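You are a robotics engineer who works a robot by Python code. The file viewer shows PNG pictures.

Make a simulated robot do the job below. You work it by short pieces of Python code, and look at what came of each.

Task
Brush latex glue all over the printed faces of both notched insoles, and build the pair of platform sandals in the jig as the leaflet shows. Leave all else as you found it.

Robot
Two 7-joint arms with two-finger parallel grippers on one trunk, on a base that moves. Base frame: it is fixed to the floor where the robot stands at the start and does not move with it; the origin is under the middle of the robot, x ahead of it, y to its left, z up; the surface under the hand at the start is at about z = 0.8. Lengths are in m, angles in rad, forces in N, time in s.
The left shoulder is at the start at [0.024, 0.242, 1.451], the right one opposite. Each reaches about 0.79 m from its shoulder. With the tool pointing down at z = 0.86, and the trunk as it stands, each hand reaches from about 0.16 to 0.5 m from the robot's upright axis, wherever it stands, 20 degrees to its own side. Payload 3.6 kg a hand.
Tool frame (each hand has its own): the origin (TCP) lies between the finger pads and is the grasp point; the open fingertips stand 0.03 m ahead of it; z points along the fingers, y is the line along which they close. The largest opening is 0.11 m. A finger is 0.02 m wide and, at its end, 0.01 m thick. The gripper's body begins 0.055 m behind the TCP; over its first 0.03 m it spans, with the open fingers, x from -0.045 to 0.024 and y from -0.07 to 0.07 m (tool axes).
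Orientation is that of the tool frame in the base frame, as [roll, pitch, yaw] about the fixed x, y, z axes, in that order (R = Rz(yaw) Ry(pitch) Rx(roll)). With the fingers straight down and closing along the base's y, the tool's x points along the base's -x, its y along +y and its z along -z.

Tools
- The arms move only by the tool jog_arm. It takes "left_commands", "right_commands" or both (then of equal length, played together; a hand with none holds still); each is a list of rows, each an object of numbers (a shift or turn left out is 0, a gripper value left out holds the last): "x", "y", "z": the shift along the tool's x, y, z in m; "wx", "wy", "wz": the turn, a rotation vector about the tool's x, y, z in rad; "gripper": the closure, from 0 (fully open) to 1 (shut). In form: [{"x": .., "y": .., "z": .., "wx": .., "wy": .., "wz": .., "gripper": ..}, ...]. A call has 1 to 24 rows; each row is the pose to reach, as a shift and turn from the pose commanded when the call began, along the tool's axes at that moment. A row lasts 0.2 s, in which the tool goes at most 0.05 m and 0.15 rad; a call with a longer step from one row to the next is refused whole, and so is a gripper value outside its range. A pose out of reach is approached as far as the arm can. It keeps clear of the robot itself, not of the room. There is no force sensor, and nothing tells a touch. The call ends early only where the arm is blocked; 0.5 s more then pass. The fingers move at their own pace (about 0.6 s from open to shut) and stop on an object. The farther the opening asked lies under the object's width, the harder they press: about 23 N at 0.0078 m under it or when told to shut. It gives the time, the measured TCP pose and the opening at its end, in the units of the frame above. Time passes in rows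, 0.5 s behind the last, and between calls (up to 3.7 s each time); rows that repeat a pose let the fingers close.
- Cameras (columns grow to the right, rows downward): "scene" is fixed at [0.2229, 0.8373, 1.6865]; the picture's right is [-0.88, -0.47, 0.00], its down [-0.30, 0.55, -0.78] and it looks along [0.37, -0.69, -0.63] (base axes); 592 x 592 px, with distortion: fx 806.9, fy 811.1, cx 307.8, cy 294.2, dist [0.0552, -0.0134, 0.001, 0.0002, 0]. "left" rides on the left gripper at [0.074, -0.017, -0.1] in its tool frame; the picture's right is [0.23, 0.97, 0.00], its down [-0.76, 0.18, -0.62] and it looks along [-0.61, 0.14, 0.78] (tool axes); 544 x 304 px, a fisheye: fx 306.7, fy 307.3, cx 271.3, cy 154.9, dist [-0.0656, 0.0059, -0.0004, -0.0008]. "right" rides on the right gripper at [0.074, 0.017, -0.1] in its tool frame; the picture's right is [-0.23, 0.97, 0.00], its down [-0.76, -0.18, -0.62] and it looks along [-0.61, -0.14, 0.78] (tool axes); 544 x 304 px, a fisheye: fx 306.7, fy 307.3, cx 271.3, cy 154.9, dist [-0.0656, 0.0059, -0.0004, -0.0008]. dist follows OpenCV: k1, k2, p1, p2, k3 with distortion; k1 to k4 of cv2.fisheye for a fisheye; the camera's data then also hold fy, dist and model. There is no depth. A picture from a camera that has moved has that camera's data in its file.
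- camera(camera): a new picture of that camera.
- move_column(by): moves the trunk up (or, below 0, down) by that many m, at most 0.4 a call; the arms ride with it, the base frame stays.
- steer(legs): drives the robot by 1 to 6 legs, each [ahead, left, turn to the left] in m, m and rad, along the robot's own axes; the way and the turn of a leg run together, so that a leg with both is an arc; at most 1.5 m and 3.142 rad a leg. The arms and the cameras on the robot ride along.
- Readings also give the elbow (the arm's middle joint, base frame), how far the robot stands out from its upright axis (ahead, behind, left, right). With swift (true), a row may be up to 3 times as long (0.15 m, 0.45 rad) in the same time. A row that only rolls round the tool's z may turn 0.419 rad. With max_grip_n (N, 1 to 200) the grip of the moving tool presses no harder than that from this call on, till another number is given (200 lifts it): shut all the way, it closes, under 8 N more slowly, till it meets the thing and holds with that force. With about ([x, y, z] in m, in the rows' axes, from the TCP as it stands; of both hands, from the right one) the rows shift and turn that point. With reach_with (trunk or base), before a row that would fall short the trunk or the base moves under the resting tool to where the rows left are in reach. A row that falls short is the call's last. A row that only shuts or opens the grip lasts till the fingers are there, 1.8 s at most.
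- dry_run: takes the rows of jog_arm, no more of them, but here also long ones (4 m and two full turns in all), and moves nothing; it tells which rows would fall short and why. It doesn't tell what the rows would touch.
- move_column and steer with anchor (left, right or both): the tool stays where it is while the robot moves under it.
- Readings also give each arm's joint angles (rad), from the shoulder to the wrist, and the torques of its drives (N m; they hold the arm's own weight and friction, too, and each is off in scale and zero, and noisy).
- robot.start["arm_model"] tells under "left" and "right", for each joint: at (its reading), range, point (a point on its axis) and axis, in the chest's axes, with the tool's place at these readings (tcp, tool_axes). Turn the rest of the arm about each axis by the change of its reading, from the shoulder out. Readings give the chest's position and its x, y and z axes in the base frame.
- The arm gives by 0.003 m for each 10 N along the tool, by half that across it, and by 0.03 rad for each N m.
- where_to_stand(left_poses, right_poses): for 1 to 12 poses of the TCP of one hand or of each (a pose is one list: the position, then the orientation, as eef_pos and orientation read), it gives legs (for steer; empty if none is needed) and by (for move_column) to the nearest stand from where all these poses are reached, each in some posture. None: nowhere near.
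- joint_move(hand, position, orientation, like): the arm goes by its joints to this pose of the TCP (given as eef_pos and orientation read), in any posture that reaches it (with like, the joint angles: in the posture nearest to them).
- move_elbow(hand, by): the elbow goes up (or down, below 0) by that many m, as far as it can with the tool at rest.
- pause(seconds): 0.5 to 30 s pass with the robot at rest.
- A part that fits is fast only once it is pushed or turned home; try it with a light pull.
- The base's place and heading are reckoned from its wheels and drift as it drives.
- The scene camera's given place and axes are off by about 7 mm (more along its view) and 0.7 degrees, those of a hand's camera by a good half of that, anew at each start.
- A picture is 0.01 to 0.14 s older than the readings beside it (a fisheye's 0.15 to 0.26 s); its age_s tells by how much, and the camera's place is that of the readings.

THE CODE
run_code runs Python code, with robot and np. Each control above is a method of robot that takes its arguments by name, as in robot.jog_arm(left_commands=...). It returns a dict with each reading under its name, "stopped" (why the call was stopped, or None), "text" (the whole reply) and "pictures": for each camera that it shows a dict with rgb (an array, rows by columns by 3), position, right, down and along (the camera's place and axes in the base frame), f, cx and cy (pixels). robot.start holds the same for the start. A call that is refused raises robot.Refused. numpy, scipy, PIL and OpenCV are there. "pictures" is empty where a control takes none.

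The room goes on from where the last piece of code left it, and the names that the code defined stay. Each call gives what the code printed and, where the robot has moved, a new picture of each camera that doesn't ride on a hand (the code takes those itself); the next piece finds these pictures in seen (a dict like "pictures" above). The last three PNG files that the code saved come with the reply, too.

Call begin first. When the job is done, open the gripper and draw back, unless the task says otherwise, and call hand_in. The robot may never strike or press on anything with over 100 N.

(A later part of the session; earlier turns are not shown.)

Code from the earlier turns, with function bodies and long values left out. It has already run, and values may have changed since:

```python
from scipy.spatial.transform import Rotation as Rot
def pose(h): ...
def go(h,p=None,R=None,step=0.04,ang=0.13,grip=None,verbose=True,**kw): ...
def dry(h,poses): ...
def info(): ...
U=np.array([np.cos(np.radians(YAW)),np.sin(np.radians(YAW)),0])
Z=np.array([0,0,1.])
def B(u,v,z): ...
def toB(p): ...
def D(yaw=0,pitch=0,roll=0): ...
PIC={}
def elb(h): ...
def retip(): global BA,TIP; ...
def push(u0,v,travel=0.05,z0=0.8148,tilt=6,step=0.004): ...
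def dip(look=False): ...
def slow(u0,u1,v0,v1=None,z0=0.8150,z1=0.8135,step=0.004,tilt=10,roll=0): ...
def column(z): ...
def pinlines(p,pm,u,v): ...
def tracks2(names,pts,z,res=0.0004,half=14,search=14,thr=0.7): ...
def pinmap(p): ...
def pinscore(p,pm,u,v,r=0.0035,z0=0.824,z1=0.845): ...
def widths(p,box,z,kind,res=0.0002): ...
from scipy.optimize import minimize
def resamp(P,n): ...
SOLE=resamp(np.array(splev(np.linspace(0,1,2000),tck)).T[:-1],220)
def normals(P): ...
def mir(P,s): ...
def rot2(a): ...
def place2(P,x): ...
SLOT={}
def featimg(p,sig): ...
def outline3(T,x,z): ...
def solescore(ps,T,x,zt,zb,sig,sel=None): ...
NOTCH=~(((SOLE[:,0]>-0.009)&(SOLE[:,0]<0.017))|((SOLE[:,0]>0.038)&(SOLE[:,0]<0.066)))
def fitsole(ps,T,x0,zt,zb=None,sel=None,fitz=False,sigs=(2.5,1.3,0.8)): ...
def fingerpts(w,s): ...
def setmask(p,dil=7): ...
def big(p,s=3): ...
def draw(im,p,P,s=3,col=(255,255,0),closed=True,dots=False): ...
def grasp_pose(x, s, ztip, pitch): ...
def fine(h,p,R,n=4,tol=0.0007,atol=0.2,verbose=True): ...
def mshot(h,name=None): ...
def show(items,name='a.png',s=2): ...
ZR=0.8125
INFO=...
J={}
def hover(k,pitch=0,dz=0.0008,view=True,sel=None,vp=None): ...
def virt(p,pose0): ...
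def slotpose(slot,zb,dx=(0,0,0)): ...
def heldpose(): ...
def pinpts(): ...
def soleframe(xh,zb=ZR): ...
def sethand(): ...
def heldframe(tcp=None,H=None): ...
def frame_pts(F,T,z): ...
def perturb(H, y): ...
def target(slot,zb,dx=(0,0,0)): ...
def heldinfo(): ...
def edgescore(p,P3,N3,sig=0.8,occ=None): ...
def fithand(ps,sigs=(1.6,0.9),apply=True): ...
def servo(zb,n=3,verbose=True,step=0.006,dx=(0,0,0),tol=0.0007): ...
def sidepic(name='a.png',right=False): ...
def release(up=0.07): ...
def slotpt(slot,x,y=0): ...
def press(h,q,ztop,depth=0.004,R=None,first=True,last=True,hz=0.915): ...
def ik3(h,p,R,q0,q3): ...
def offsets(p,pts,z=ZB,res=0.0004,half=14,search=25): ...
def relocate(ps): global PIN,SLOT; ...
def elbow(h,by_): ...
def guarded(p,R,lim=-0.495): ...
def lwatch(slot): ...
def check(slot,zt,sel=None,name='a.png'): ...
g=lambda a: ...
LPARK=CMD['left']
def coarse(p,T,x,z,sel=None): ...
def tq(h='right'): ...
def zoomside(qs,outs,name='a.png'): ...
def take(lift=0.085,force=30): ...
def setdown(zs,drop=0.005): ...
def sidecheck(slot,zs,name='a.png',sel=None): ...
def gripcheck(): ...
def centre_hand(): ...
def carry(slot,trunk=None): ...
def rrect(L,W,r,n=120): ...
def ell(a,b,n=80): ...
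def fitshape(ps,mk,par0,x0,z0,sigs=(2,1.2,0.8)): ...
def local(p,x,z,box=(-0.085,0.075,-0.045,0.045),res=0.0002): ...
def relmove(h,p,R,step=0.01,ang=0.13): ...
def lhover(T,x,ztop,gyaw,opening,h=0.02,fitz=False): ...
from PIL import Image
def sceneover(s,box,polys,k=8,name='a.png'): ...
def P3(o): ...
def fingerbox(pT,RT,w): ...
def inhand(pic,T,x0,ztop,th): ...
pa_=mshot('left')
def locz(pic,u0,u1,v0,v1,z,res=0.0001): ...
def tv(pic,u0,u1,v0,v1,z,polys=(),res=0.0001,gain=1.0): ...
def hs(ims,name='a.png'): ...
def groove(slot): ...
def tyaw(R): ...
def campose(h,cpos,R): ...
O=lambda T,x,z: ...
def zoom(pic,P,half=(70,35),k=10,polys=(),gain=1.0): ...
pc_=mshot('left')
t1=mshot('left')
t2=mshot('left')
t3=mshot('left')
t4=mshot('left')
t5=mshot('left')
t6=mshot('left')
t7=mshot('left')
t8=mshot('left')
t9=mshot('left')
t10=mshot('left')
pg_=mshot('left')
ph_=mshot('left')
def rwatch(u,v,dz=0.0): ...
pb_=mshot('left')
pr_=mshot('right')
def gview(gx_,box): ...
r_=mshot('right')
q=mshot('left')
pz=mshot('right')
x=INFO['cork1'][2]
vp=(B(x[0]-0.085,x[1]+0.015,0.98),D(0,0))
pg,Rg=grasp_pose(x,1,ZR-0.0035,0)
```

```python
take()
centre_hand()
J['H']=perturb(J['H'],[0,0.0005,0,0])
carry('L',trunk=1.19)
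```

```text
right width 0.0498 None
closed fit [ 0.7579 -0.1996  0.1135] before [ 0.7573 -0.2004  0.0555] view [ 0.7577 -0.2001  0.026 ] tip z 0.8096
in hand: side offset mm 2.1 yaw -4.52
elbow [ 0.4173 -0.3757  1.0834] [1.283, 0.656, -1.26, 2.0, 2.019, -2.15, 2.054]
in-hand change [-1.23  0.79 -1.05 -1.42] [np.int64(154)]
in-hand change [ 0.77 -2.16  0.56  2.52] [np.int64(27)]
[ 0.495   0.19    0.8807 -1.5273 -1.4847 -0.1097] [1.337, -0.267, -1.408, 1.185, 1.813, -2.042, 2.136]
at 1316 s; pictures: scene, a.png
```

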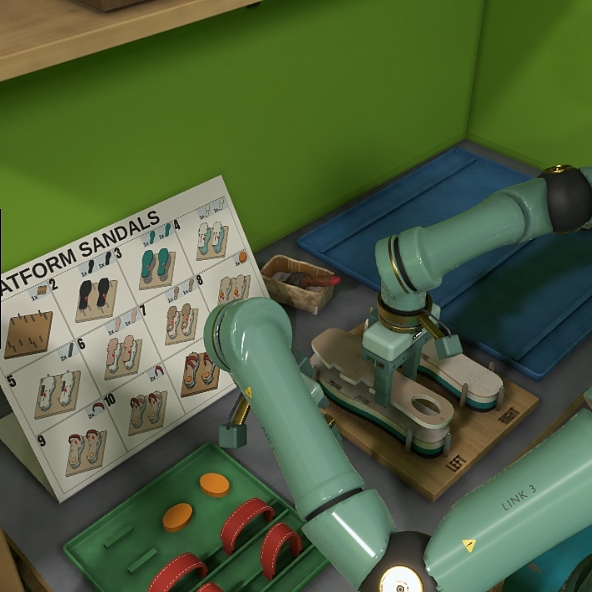

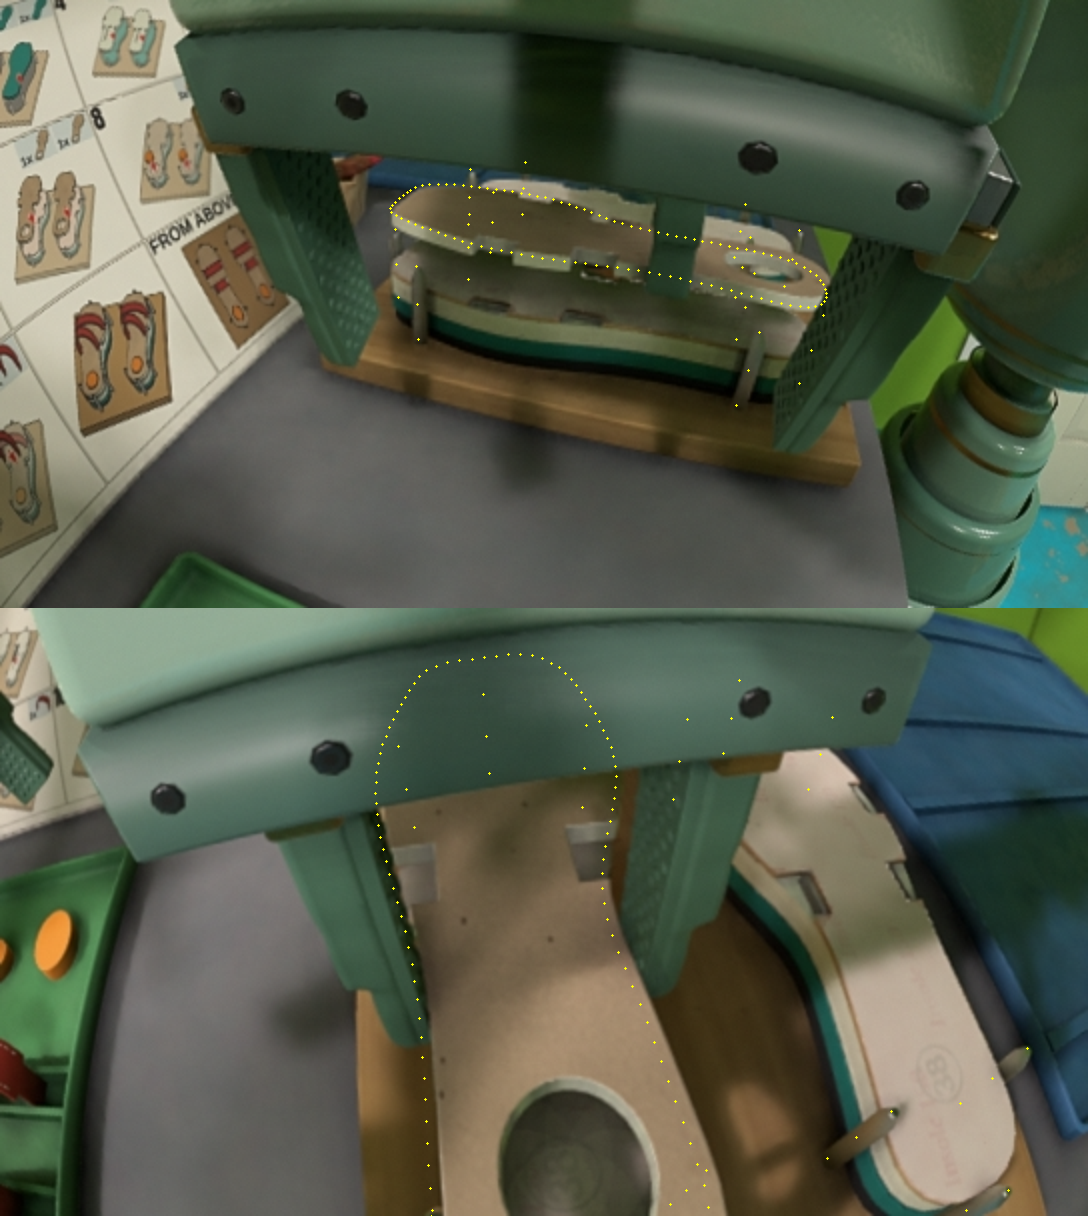

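```python
allp={'left':[],'right':[]}
for v_ in list(PIC.values())+[t1,t2,t3,t4,t5,t6,t7,t8,t9,t10,pg_,ph_,pa_,pb_,pc_,pr_,pz,q,r_]:
    if isinstance(v_,dict) and 'hand' in v_ and isinstance(v_.get('tcp'),tuple): allp[v_['hand']].append(v_)
MOUNT={}
for h_,L_ in allp.items():
    d_=np.array([a['tcp'][1].inv().apply(a['position']-a['tcp'][0]) for a in L_])
    Rs=Rot.concatenate([a['tcp'][1].inv()*Rot.from_matrix(np.array([a['right'],a['down'],a['along']]).T) for a in L_])
    print(h_,len(L_),np.median(d_,0),d_.std(0),np.degrees((Rs.mean().inv()*Rs).as_rotvec().std(0)))
    MOUNT[h_]=(d_.mean(0),Rs.mean())
```

```text
left 46 [ 0.0804 -0.0136 -0.1056] [0.0007 0.0008 0.0008] [0.0796 0.0788 0.0784]
right 37 [ 0.0777  0.0149 -0.1034] [0.0008 0.0007 0.0009] [0.0657 0.0798 0.0648]
at 1316 s; pictures: none, as the robot has not moved
```

```python
def rigid(p):
    q=dict(p);d,Rm=MOUNT[p['hand']];pt,Rt=p['tcp'];M=(Rt*Rm).as_matrix()
    q['position']=pt+Rt.apply(d);q['right'],q['down'],q['along']=M[:,0],M[:,1],M[:,2];q['rt']=p['tcp']
    return q
J['H']=perturb(J['H'],[0,0,0,1.42])
r_=rigid(mshot('right'))
def fitflat(p,sigs=(1.6,0.9)):
    sel=np.ones(len(J['T']),bool) if J['sel'] is None else J['sel']
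    P,N=frame_pts(heldframe(p['rt']),J['T'],J['th']);ok=sel&edgescore(p,P,N)[1]&edgescore(p,P-U*0.004,N)[1]&edgescore(p,P+U*0.004,N)[1]
    sc=np.array([1e-3,1e-3,0.5]);y=np.zeros(3)
    def f(v,sig):
        P,N=frame_pts(heldframe(p['rt'],perturb(J['H'],np.r_[v*sc,0])),J['T'],J['th']);return -edgescore(p,P[ok],N[ok],sig)[0].mean()+0.01*v[0]**2
    for sig in sigs: y=minimize(f,y,args=(sig,),method='Nelder-Mead',options=dict(xatol=0.02,fatol=1e-5,initial_simplex=np.vstack([y,y+np.eye(3)*0.5*sig]))).x
    print('flat in-hand change',np.round(y*sc*[1000,1000,1],2),ok.sum());return np.r_[y*sc,0]
y=fitflat(r_)
gripcheck()
q=mshot('left');q['rt']=pose('right')
H2=perturb(J['H'],y)
show([(r_,[frame_pts(heldframe(r_['rt'],H2),J['T'],J['th'])[0][::2]])],'a.png',s=3)
Image.fromarray(zoom(q,B(0.49,0.19,0.868),(120,45),7,[frame_pts(heldframe(q['rt'],H2),J['T'],J['th'])[0][::2]],1.4)).save('b.png')
```

```text
flat in-hand change [ 1.48 -0.15  0.87] 29
grip point in tool [-0.4  0.9 27.1] yaw in tool -4.56
at 1317 s; pictures: scene, a.png, b.png
```

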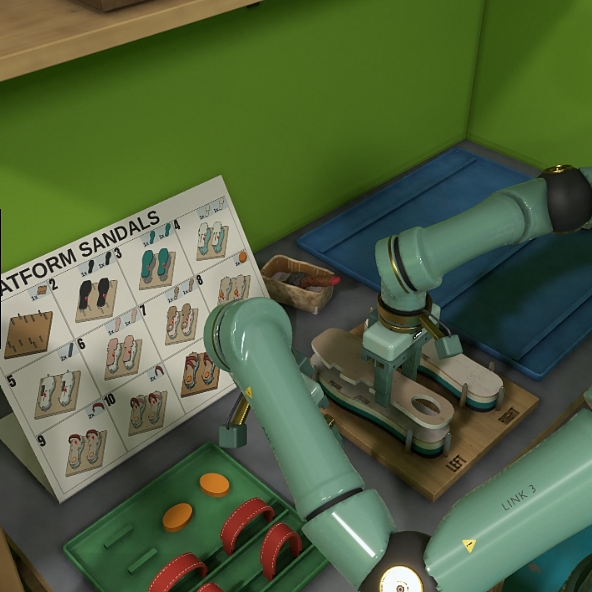

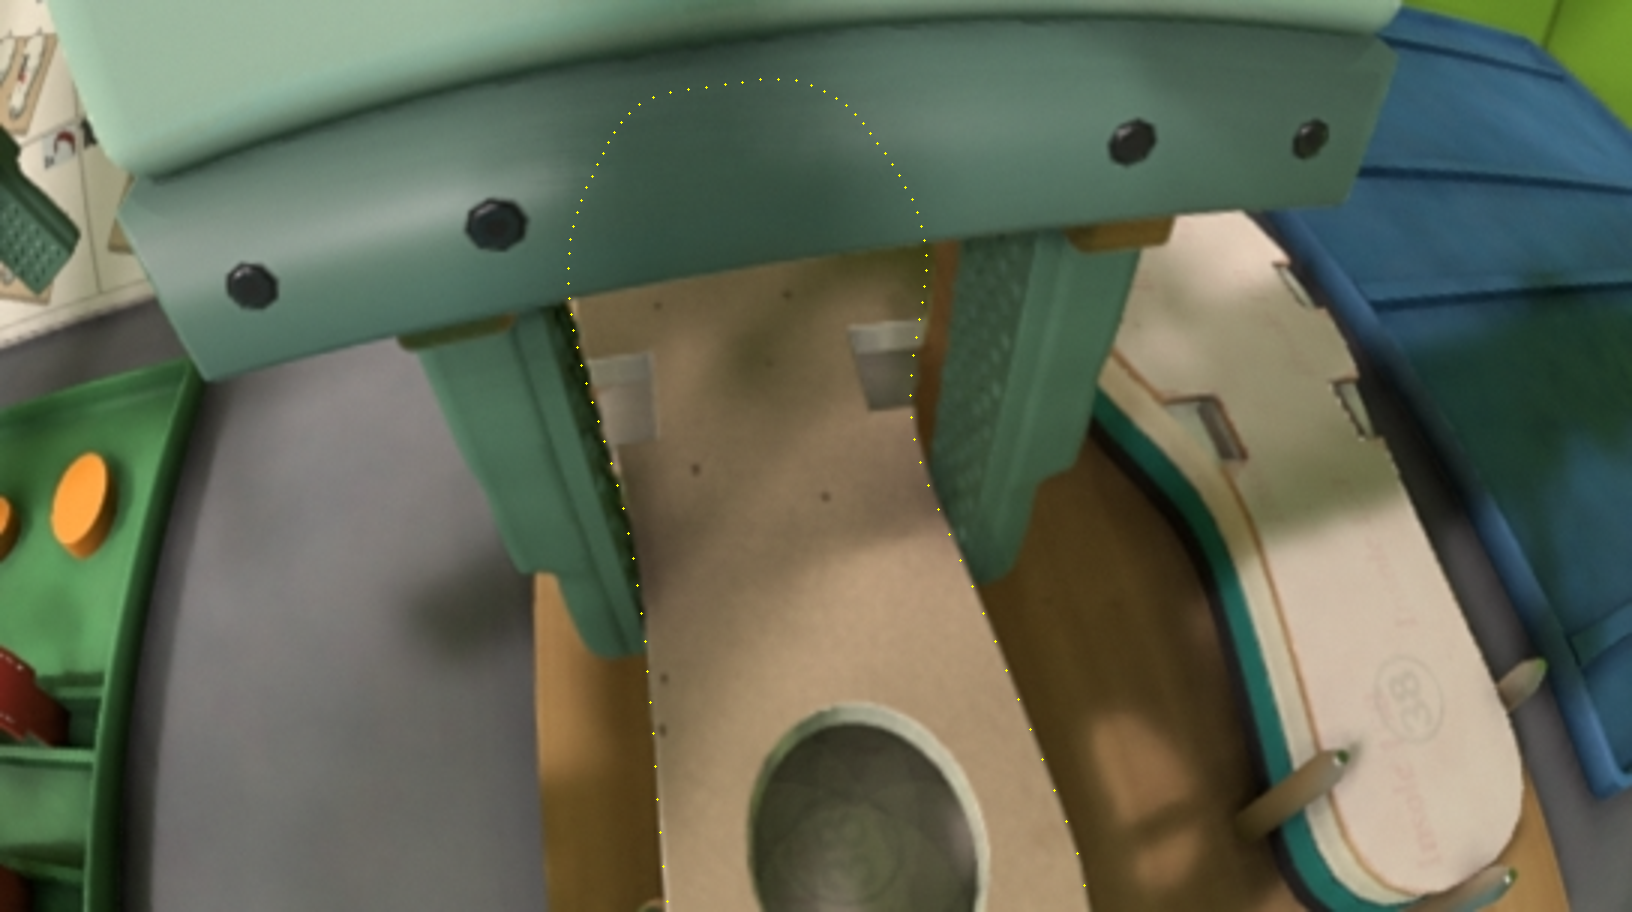

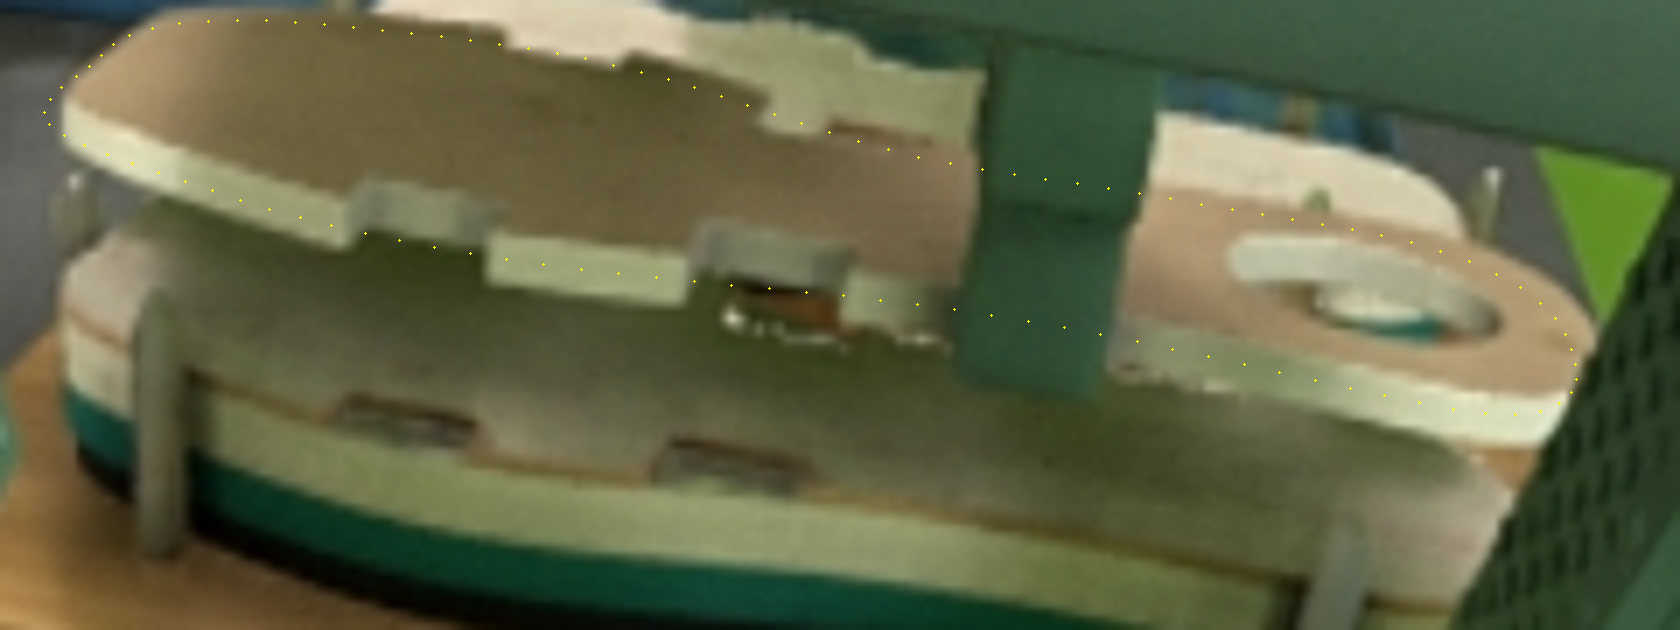

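```python
J['th']=0.008
INFO['cork1']=(1,0.008,INFO['cork1'][2]); INFO['cork2']=(-1,0.008,INFO['cork2'][2])
y1=fitflat(r_); y2=fitflat(q); fithand([q],apply=False)
x3,_=fitsole([J['pc']],J['T'],J['x2'],ZR+0.008,None,NOTCH,sigs=(1.3,0.9)); print(x3,J['xh'])
H2=perturb(J['H'],[-0.0012,0,0,0])
show([(r_,[frame_pts(heldframe(r_['rt'],H2),J['T'],J['th'])[0][::2]])],'a.png',s=3)
Image.fromarray(zoom(q,B(0.49,0.19,0.868),(120,45),7,[frame_pts(heldframe(q['rt'],H2),J['T'],J['th'])[0][::2],frame_pts(heldframe(q['rt'],H2),J['T'],0)[0][::2],O(J['T'],SLOT['L'],0.854)[::2]],1.4)).save('b.png')
```

```text
flat in-hand change [-0.6  -0.43  0.35] 27
flat in-hand change [-0.16 -4.31  0.78] 154
in-hand change [-0.28 -2.15 -0.22  0.07] [np.int64(154)]
[ 0.7538 -0.1989  0.5942] [ 0.7576 -0.1996  0.1135]
at 1317 s; pictures: a.png, b.png
```

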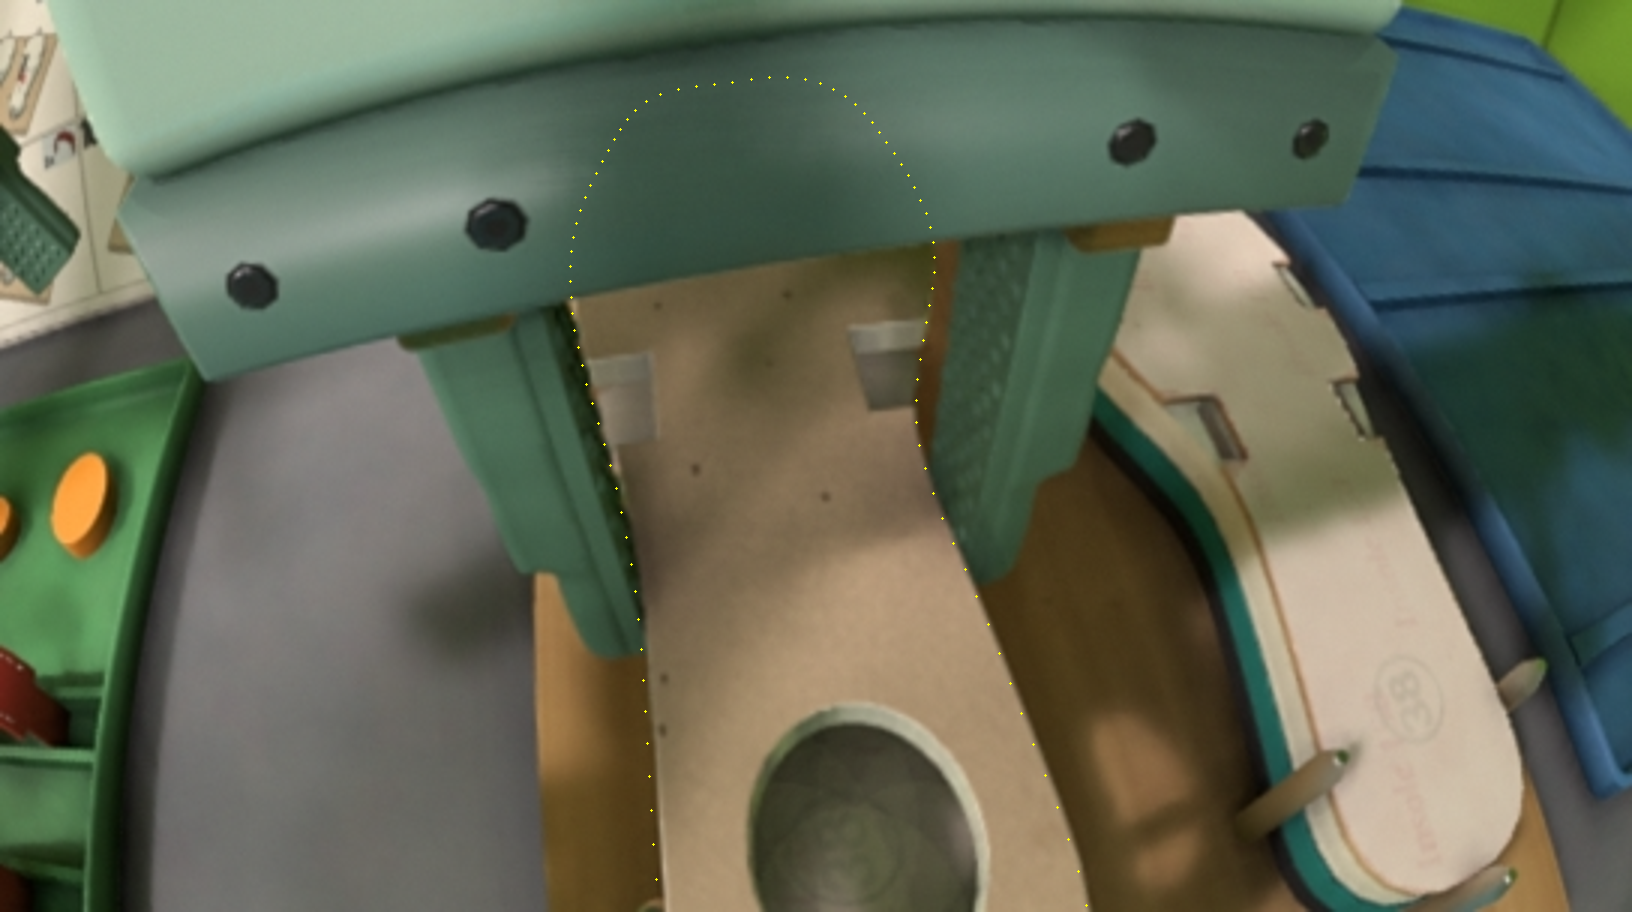

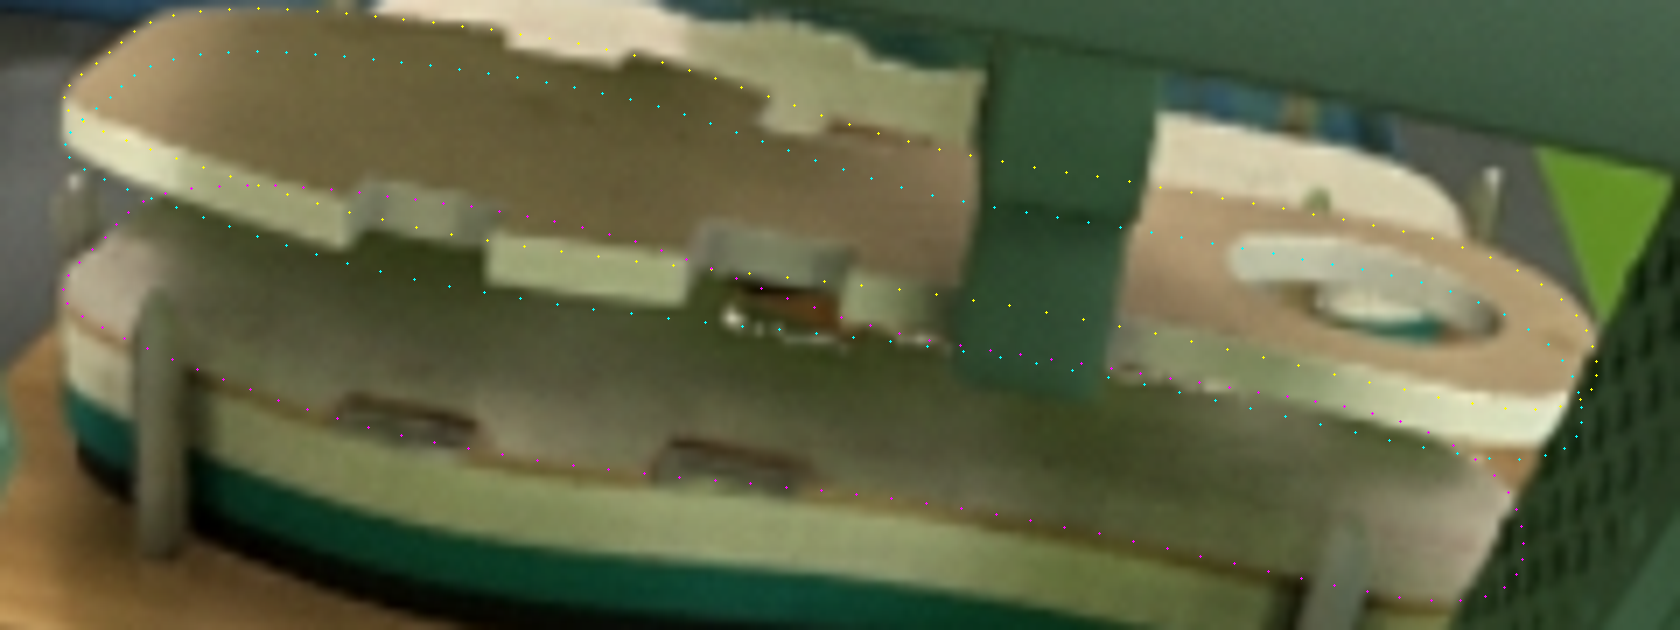

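```python
J['H']=perturb(J['H'],[-0.0009,-0.0004,0.3,0])
servo(0.874)
def sidezoom(slot,name='b.png',z=0.86):
    q=mshot('left');q['rt']=pose('right')
    im=zoom(q,B(0.49,SLOT[slot][1],z),(120,42),7,[frame_pts(heldframe(q['rt']),J['T'],J['th'])[0][::3],O(J['T'],SLOT[slot],0.854)[::3]],1.4)
    return q,im
q1,i1=sidezoom('L')
servo(0.8615,n=1,step=0.004)
q2,i2=sidezoom('L'); fithand([q2],apply=False)
r_=rigid(mshot('right')); fitflat(r_)
Image.fromarray(np.vstack([i1,i2])).save('b.png')
show([(r_,[pinpts()])],'a.png',s=2)
```

```text
held [ 0.4957  0.189   0.8738 -1.1154 -0.0556  0.0043] slot [ 0.4953  0.1888 -1.0955] arm err [ 1.   1.6 -1.8]
held [ 0.4952  0.1883  0.8616 -1.1154 -0.0556  0.0043] slot [ 0.4953  0.1888 -1.0955] arm err [ 1.5  0.2 -0.4]
in-hand change [-0.56  1.23 -0.54  0.01] [np.int64(152)]
flat in-hand change [-1.16 -0.08  0.03] 32
at 1322 s; pictures: scene, b.png, a.png
```

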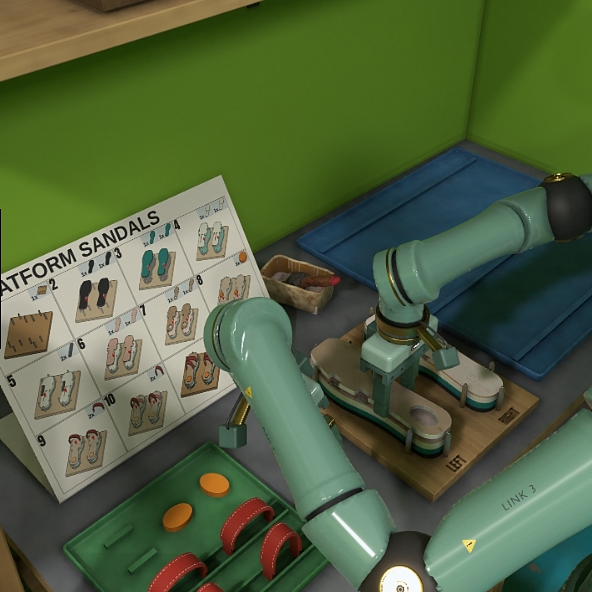

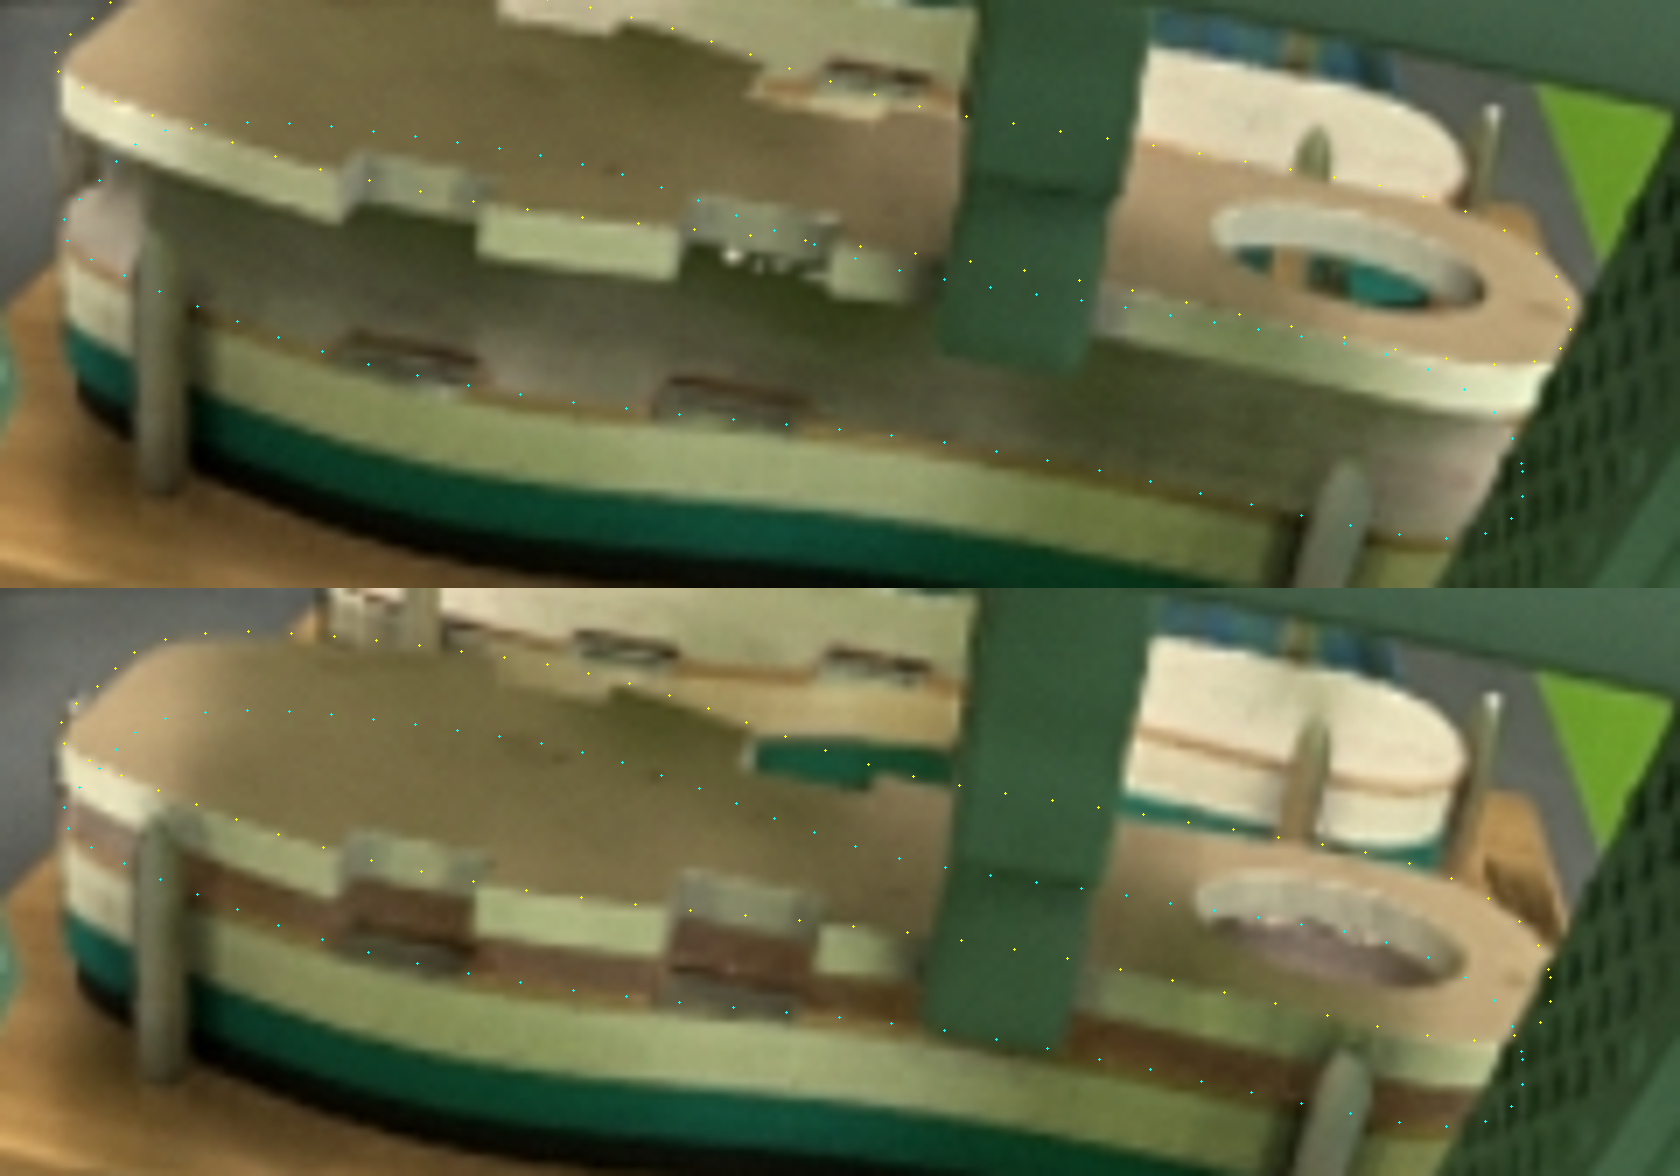

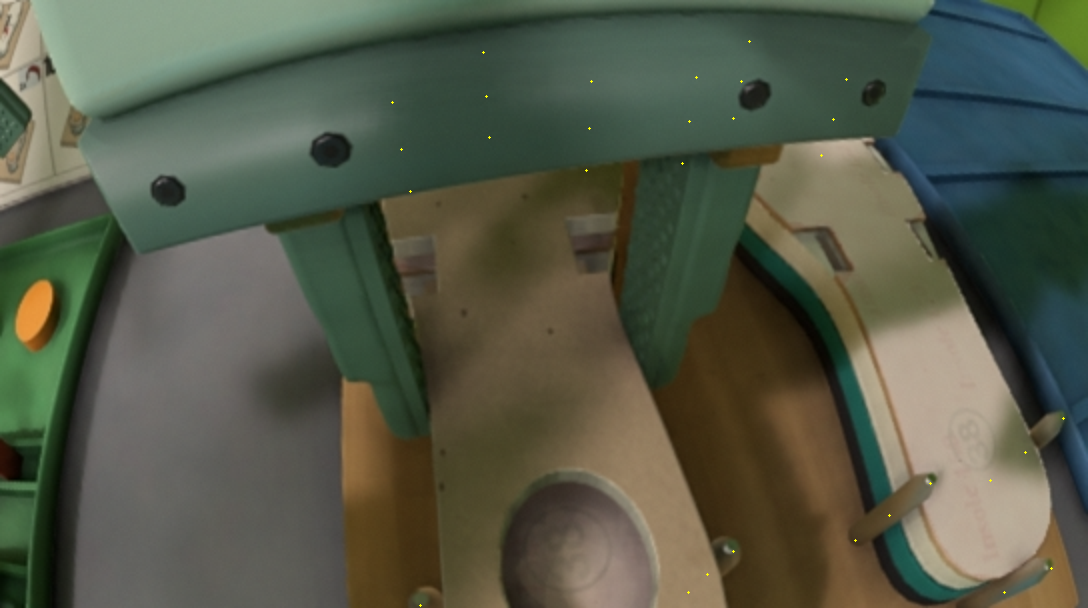

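```python
servo(0.8575,n=0,step=0.004)
q1,i1=sidezoom('L')
release(); J['lastq']=q1
q2=mshot('left'); i2=zoom(q2,B(0.49,SLOT['L'][1],0.86),(120,42),7,[],1.4)
Image.fromarray(np.vstack([i1,i2])).save('b.png')
xi=check('L',0.862,sel=NOTCH,name='c.png')
```

```text
held [ 0.4945  0.1869  0.8571 -1.1155  0.2957  0.093 ] slot [ 0.4953  0.1888 -1.0955] arm err [ 1.  -1.4 -1.1]
right width 0.0659 None
placed [ 0.4953  0.1883 -1.1115] slot [ 0.4953  0.1888 -1.0955] 1.0952922105789185
at 1328 s; pictures: scene, b.png, c.png
```

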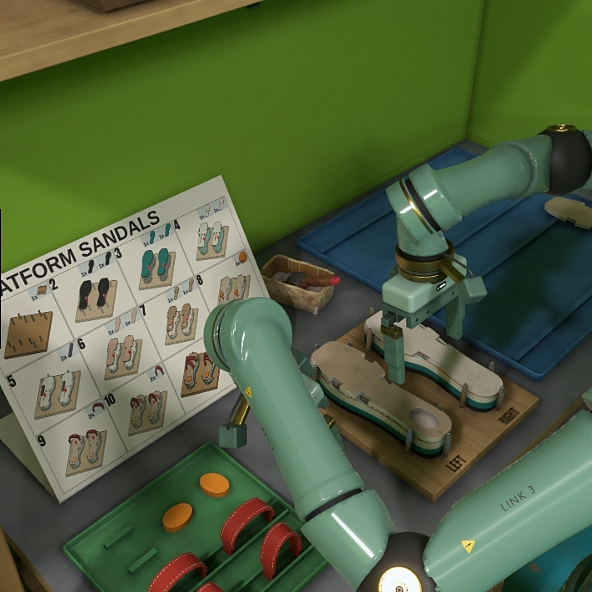

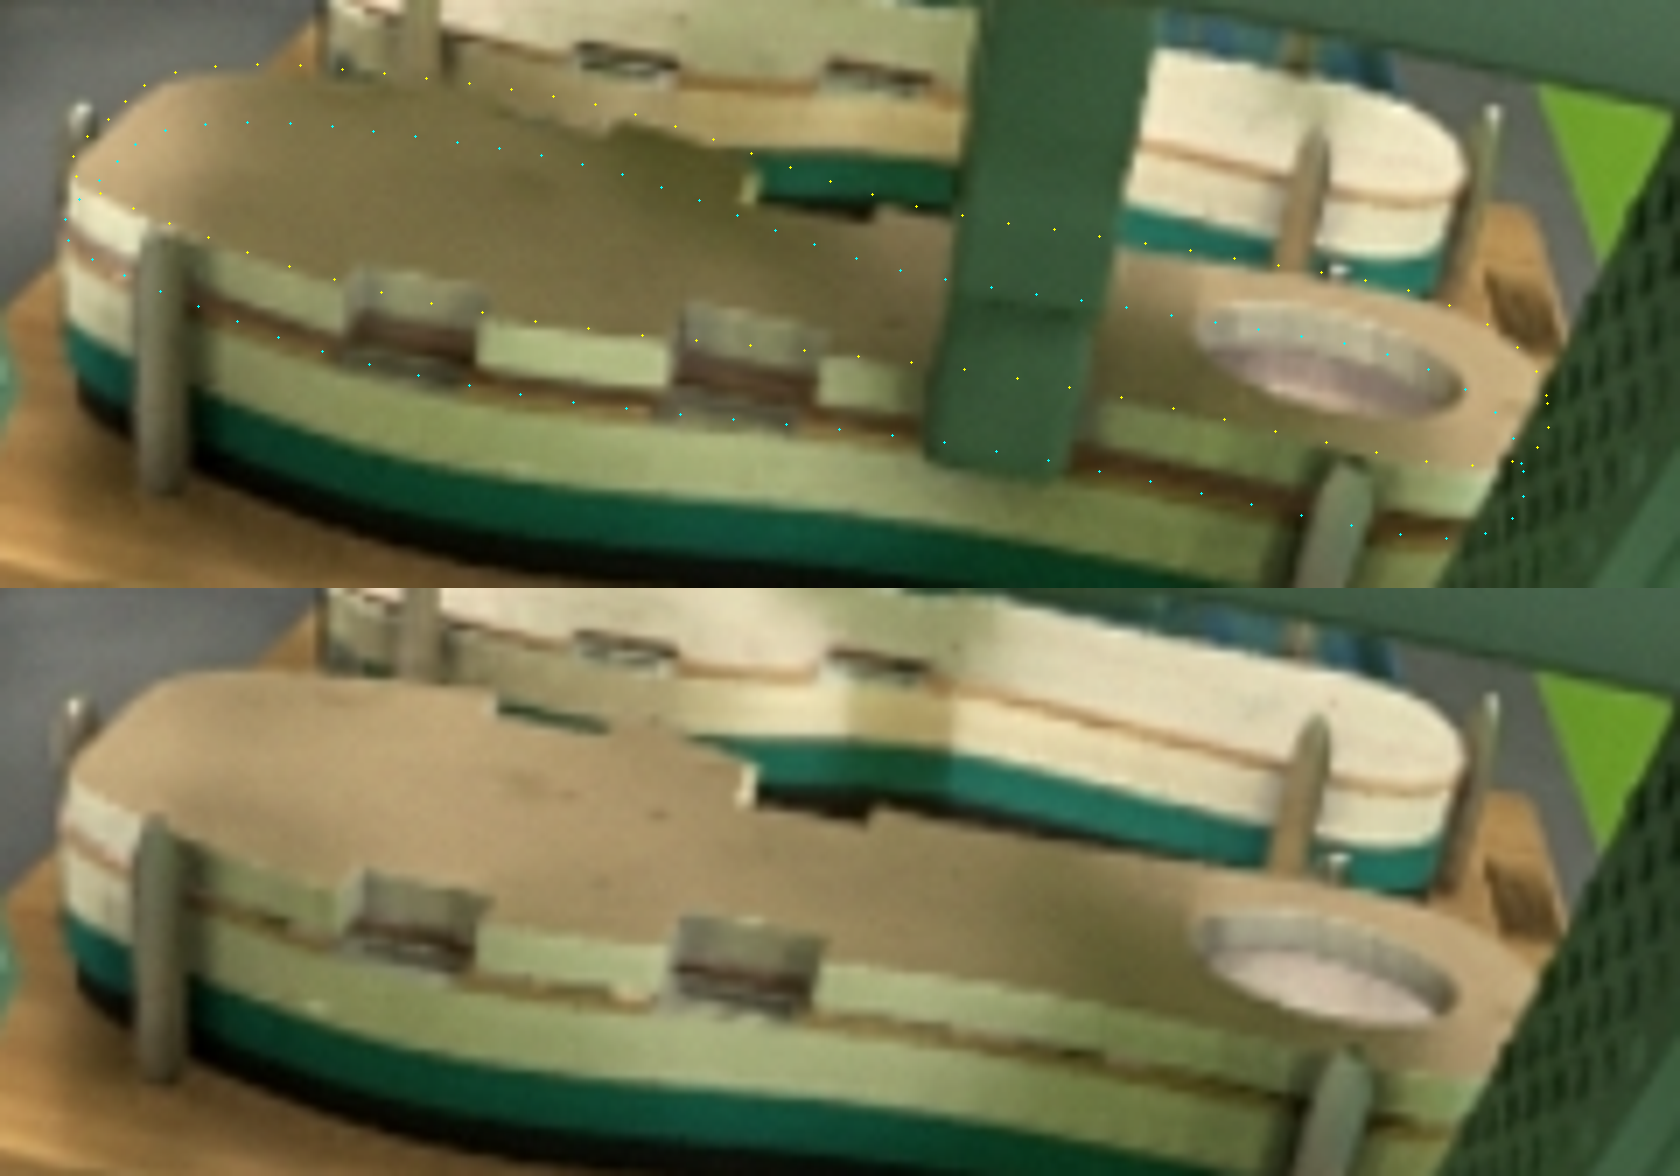

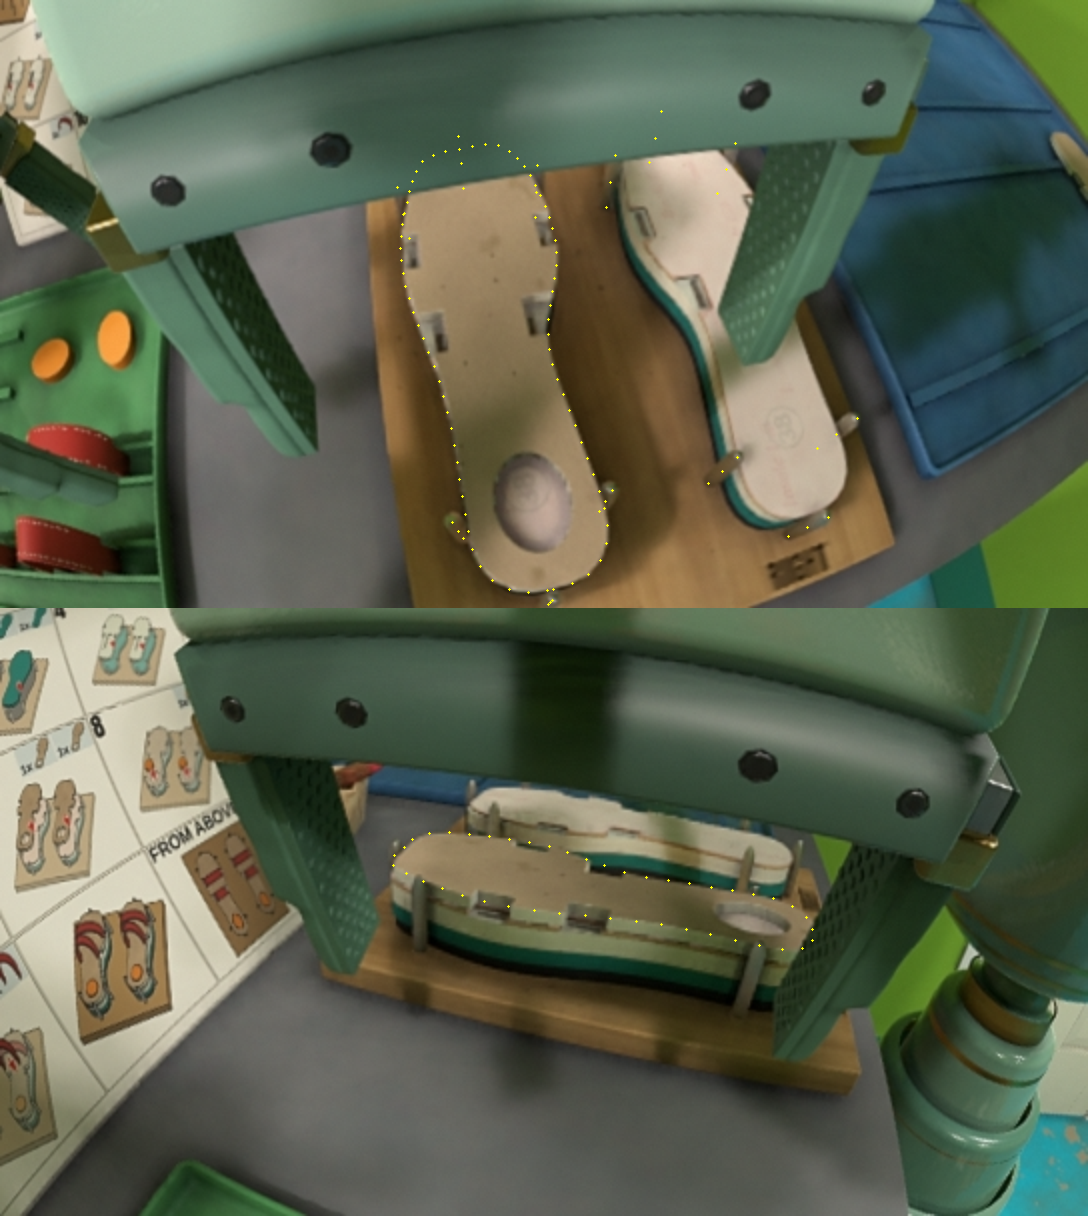

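```python
go('left',*LPARK,verbose=False)
def notchview(slot,h='right',z=0.8515,name='b.png'):
    ims=[];pics=[]
    for xx in (0.0521,0.0041):
        c=slotpt(slot,xx,0.002 if slot=='L' else -0.002)
        Rv=D(0,-22); pv_=campose(h,B(c[0]-0.005,c[1],1.0),Rv)
        go(h,pv_,Rv,grip=0,verbose=False); p_=mshot(h); pics.append(p_)
        ims.append(tv(p_,c[0]-0.022,c[0]+0.022,c[1]-0.055,c[1]+0.055,z,res=0.0001,gain=1.3))
    Image.fromarray(np.vstack(ims)).save(name); return pics
Rv=D(0,-22); c=slotpt('L',0.0041,0); print(toB(campose('right',B(c[0]-0.005,c[1],1.0),Rv)), dry('right',[(campose('right',B(c[0]+0.043,c[1],1.0),Rv),Rv),(campose('right',B(c[0]-0.005,c[1],1.0),Rv),Rv)]))
```

```text
[0.5285 0.1753 0.8708] right hand would fall short: row 1, 2 (row 1: joint 2 at its end (1 is at the shoulder); short by 0.074 m and 0.105 rad; the last pose is in reach with the trunk moved by -0.15 m; with reach_with the robot looks for a place from which the rows are in reach)
at 1330 s; pictures: scene
```

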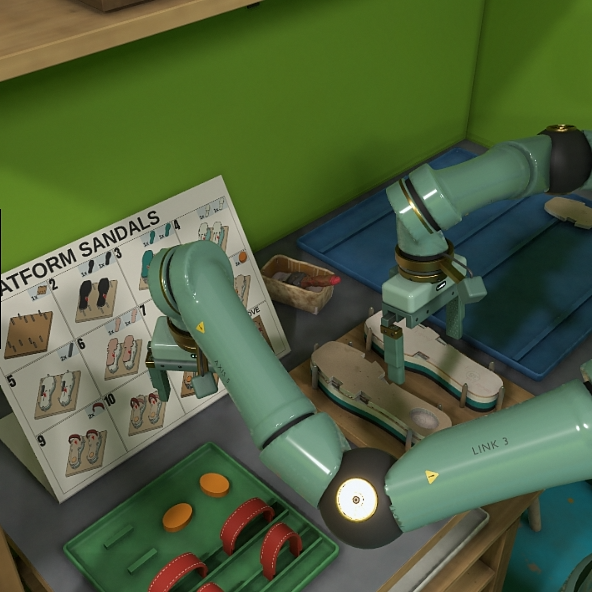

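```python
guarded(B(0.47,-0.08,0.99),D(0,0))
def notchview(slot,h='left',z=0.8515,name='b.png',zt=0.935):
    s_=1 if slot=='L' else -1; ims=[];pics=[]
    for side in (1,-1):
        c1=slotpt(slot,0.0041,0.023*side+0.0046*s_); c2=slotpt(slot,0.0521,0.034*side)
        vv=(c1[1]+c2[1])/2
        Rv=D(0,-5); pv_=campose(h,B(c1[0]-0.03,vv,zt+0.112),Rv)
        assert toB(pv_)[2]>0.92
        go(h,pv_,Rv,grip=0,verbose=False); p_=mshot(h); pics.append(p_)
        ims.append(tv(p_,c1[0]-0.02,c2[0]+0.02,vv-0.022,vv+0.022,z,res=0.0001,gain=1.4))
    hs(ims,name); return pics
nv=notchview('L')
```

```text
at 1337 s; pictures: scene, b.png
```

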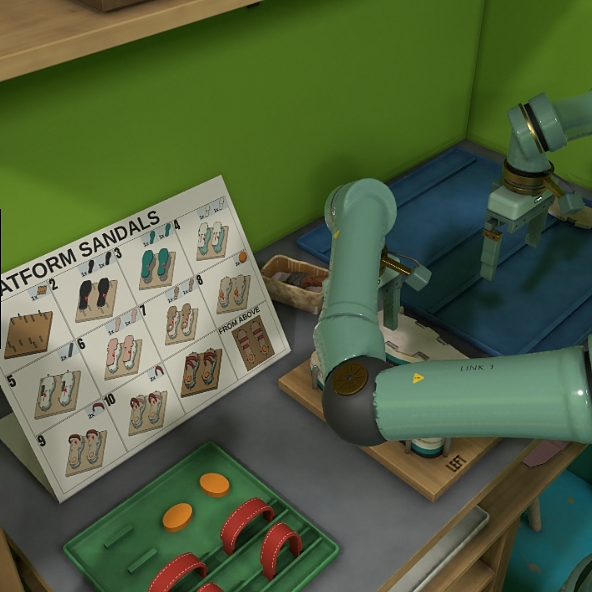

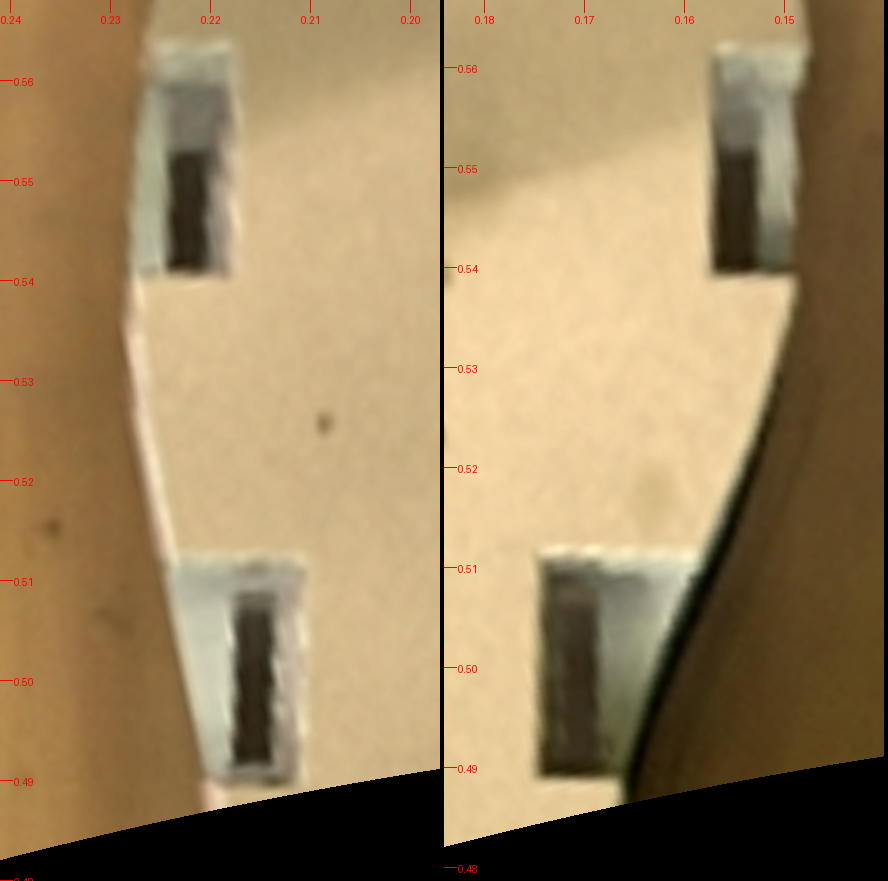

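```python
robot.jog_arm(left_commands=[dict(gripper=0.0)],max_grip_n=30)
pts=[slotpt('L',0.085,0.0),slotpt('L',0.028,0.002),slotpt('L',-0.038,0.002)]
for i,q_ in enumerate(pts):
    press('left',q_,0.862,depth=0.006,first=(i==0),last=(i==len(pts)-1),hz=0.92)
go('left',*LPARK,grip=0,verbose=False)
```

```text
press: tip z 0.8619 expected 0.862 give mm 5.9
press: tip z 0.8613 expected 0.862 give mm 5.3
press: tip z 0.8623 expected 0.862 give mm 6.3
at 1354 s; pictures: scene
```

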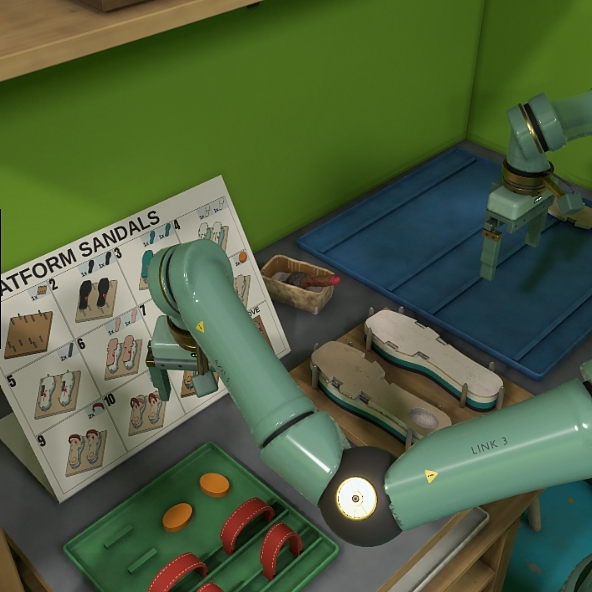

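```python
column(1.25)
print(elb('right'))
guarded(B(0.47,-0.25,0.985),D(0,0)); print(elb('right'))
guarded(B(0.45,-0.38,0.985),D(0,0)); print(elb('right'))
guarded(B(0.44,-0.46,0.985),D(0,-2)); print(elb('right'))
p=mshot('right')
x0=INFO['cork2'][2]
for s_ in (-1,1):
    T=mir(SOLE,s_); xc=coarse(p,T,x0,ZR+0.008,NOTCH); xf,sc=fitsole([p],T,xc,ZR+0.008,ZR,NOTCH); print(s_,xf,sc)
    if s_==-1: xk=xf
show([(p,[O(mir(SOLE,-1),xk,ZR+0.008)])],s=3); info()
```

```text
[ 0.4067 -0.3566  1.1369]
[ 0.303 -0.491  1.163]
elbow [ 0.2591 -0.5027  1.1388] [0.637, 1.147, -0.618, 2.157, 1.998, -2.161, 1.655]
elbow [ 0.2296 -0.511   1.1293] [0.346, 1.162, -0.283, 2.14, 2.004, -2.208, 1.532]
elbow [ 0.1979 -0.5032  1.1022] [0.101, 1.073, 0.065, 2.103, 2.054, -2.377, 1.457]
[ 0.1979 -0.5032  1.1022]
elbow [ 0.1862 -0.4846  1.0648] [0.056, 0.923, 0.274, 2.028, 2.231, -2.74, 1.527]
elbow [ 0.1775 -0.4839  1.0621] [0.016, 0.906, 0.393, 1.943, 2.26, -2.817, 1.442]
[ 0.1775 -0.4839  1.0621]
-1 [ 0.5038 -0.4933  0.7152] 1.406044602394104
1 [ 0.5041 -0.4936  1.195 ] 0.9634016156196594
{'left_joint angles': [0.909, 0.599, -0.394, 1.262, 1.667, -2.231, -0.009], 'left_elbow': [0.3868, 0.3384, 1.0852], 'right_joint angles': [0.016, 0.908, 0.391, 1.943, 2.258, -2.817, 1.442], 'right_elbow': [0.039, -0.515, 1.0628], 'trunk travel left (down, up)': [-0.364, 0.399], 'robot x, y, heading': [0.0549, -0.0152, -0.178], 'stands out': [0.627, 0.327, 0.481, 0.572], 'chest position': [0.0912, -0.0232, 1.2507], 'chest axes': [[0.9796, -0.1758, -0.0969], [0.1767, 0.9843, 0.0], [0.0953, -0.0172, 0.9953]]}
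at 1368 s; pictures: scene, a.png
```

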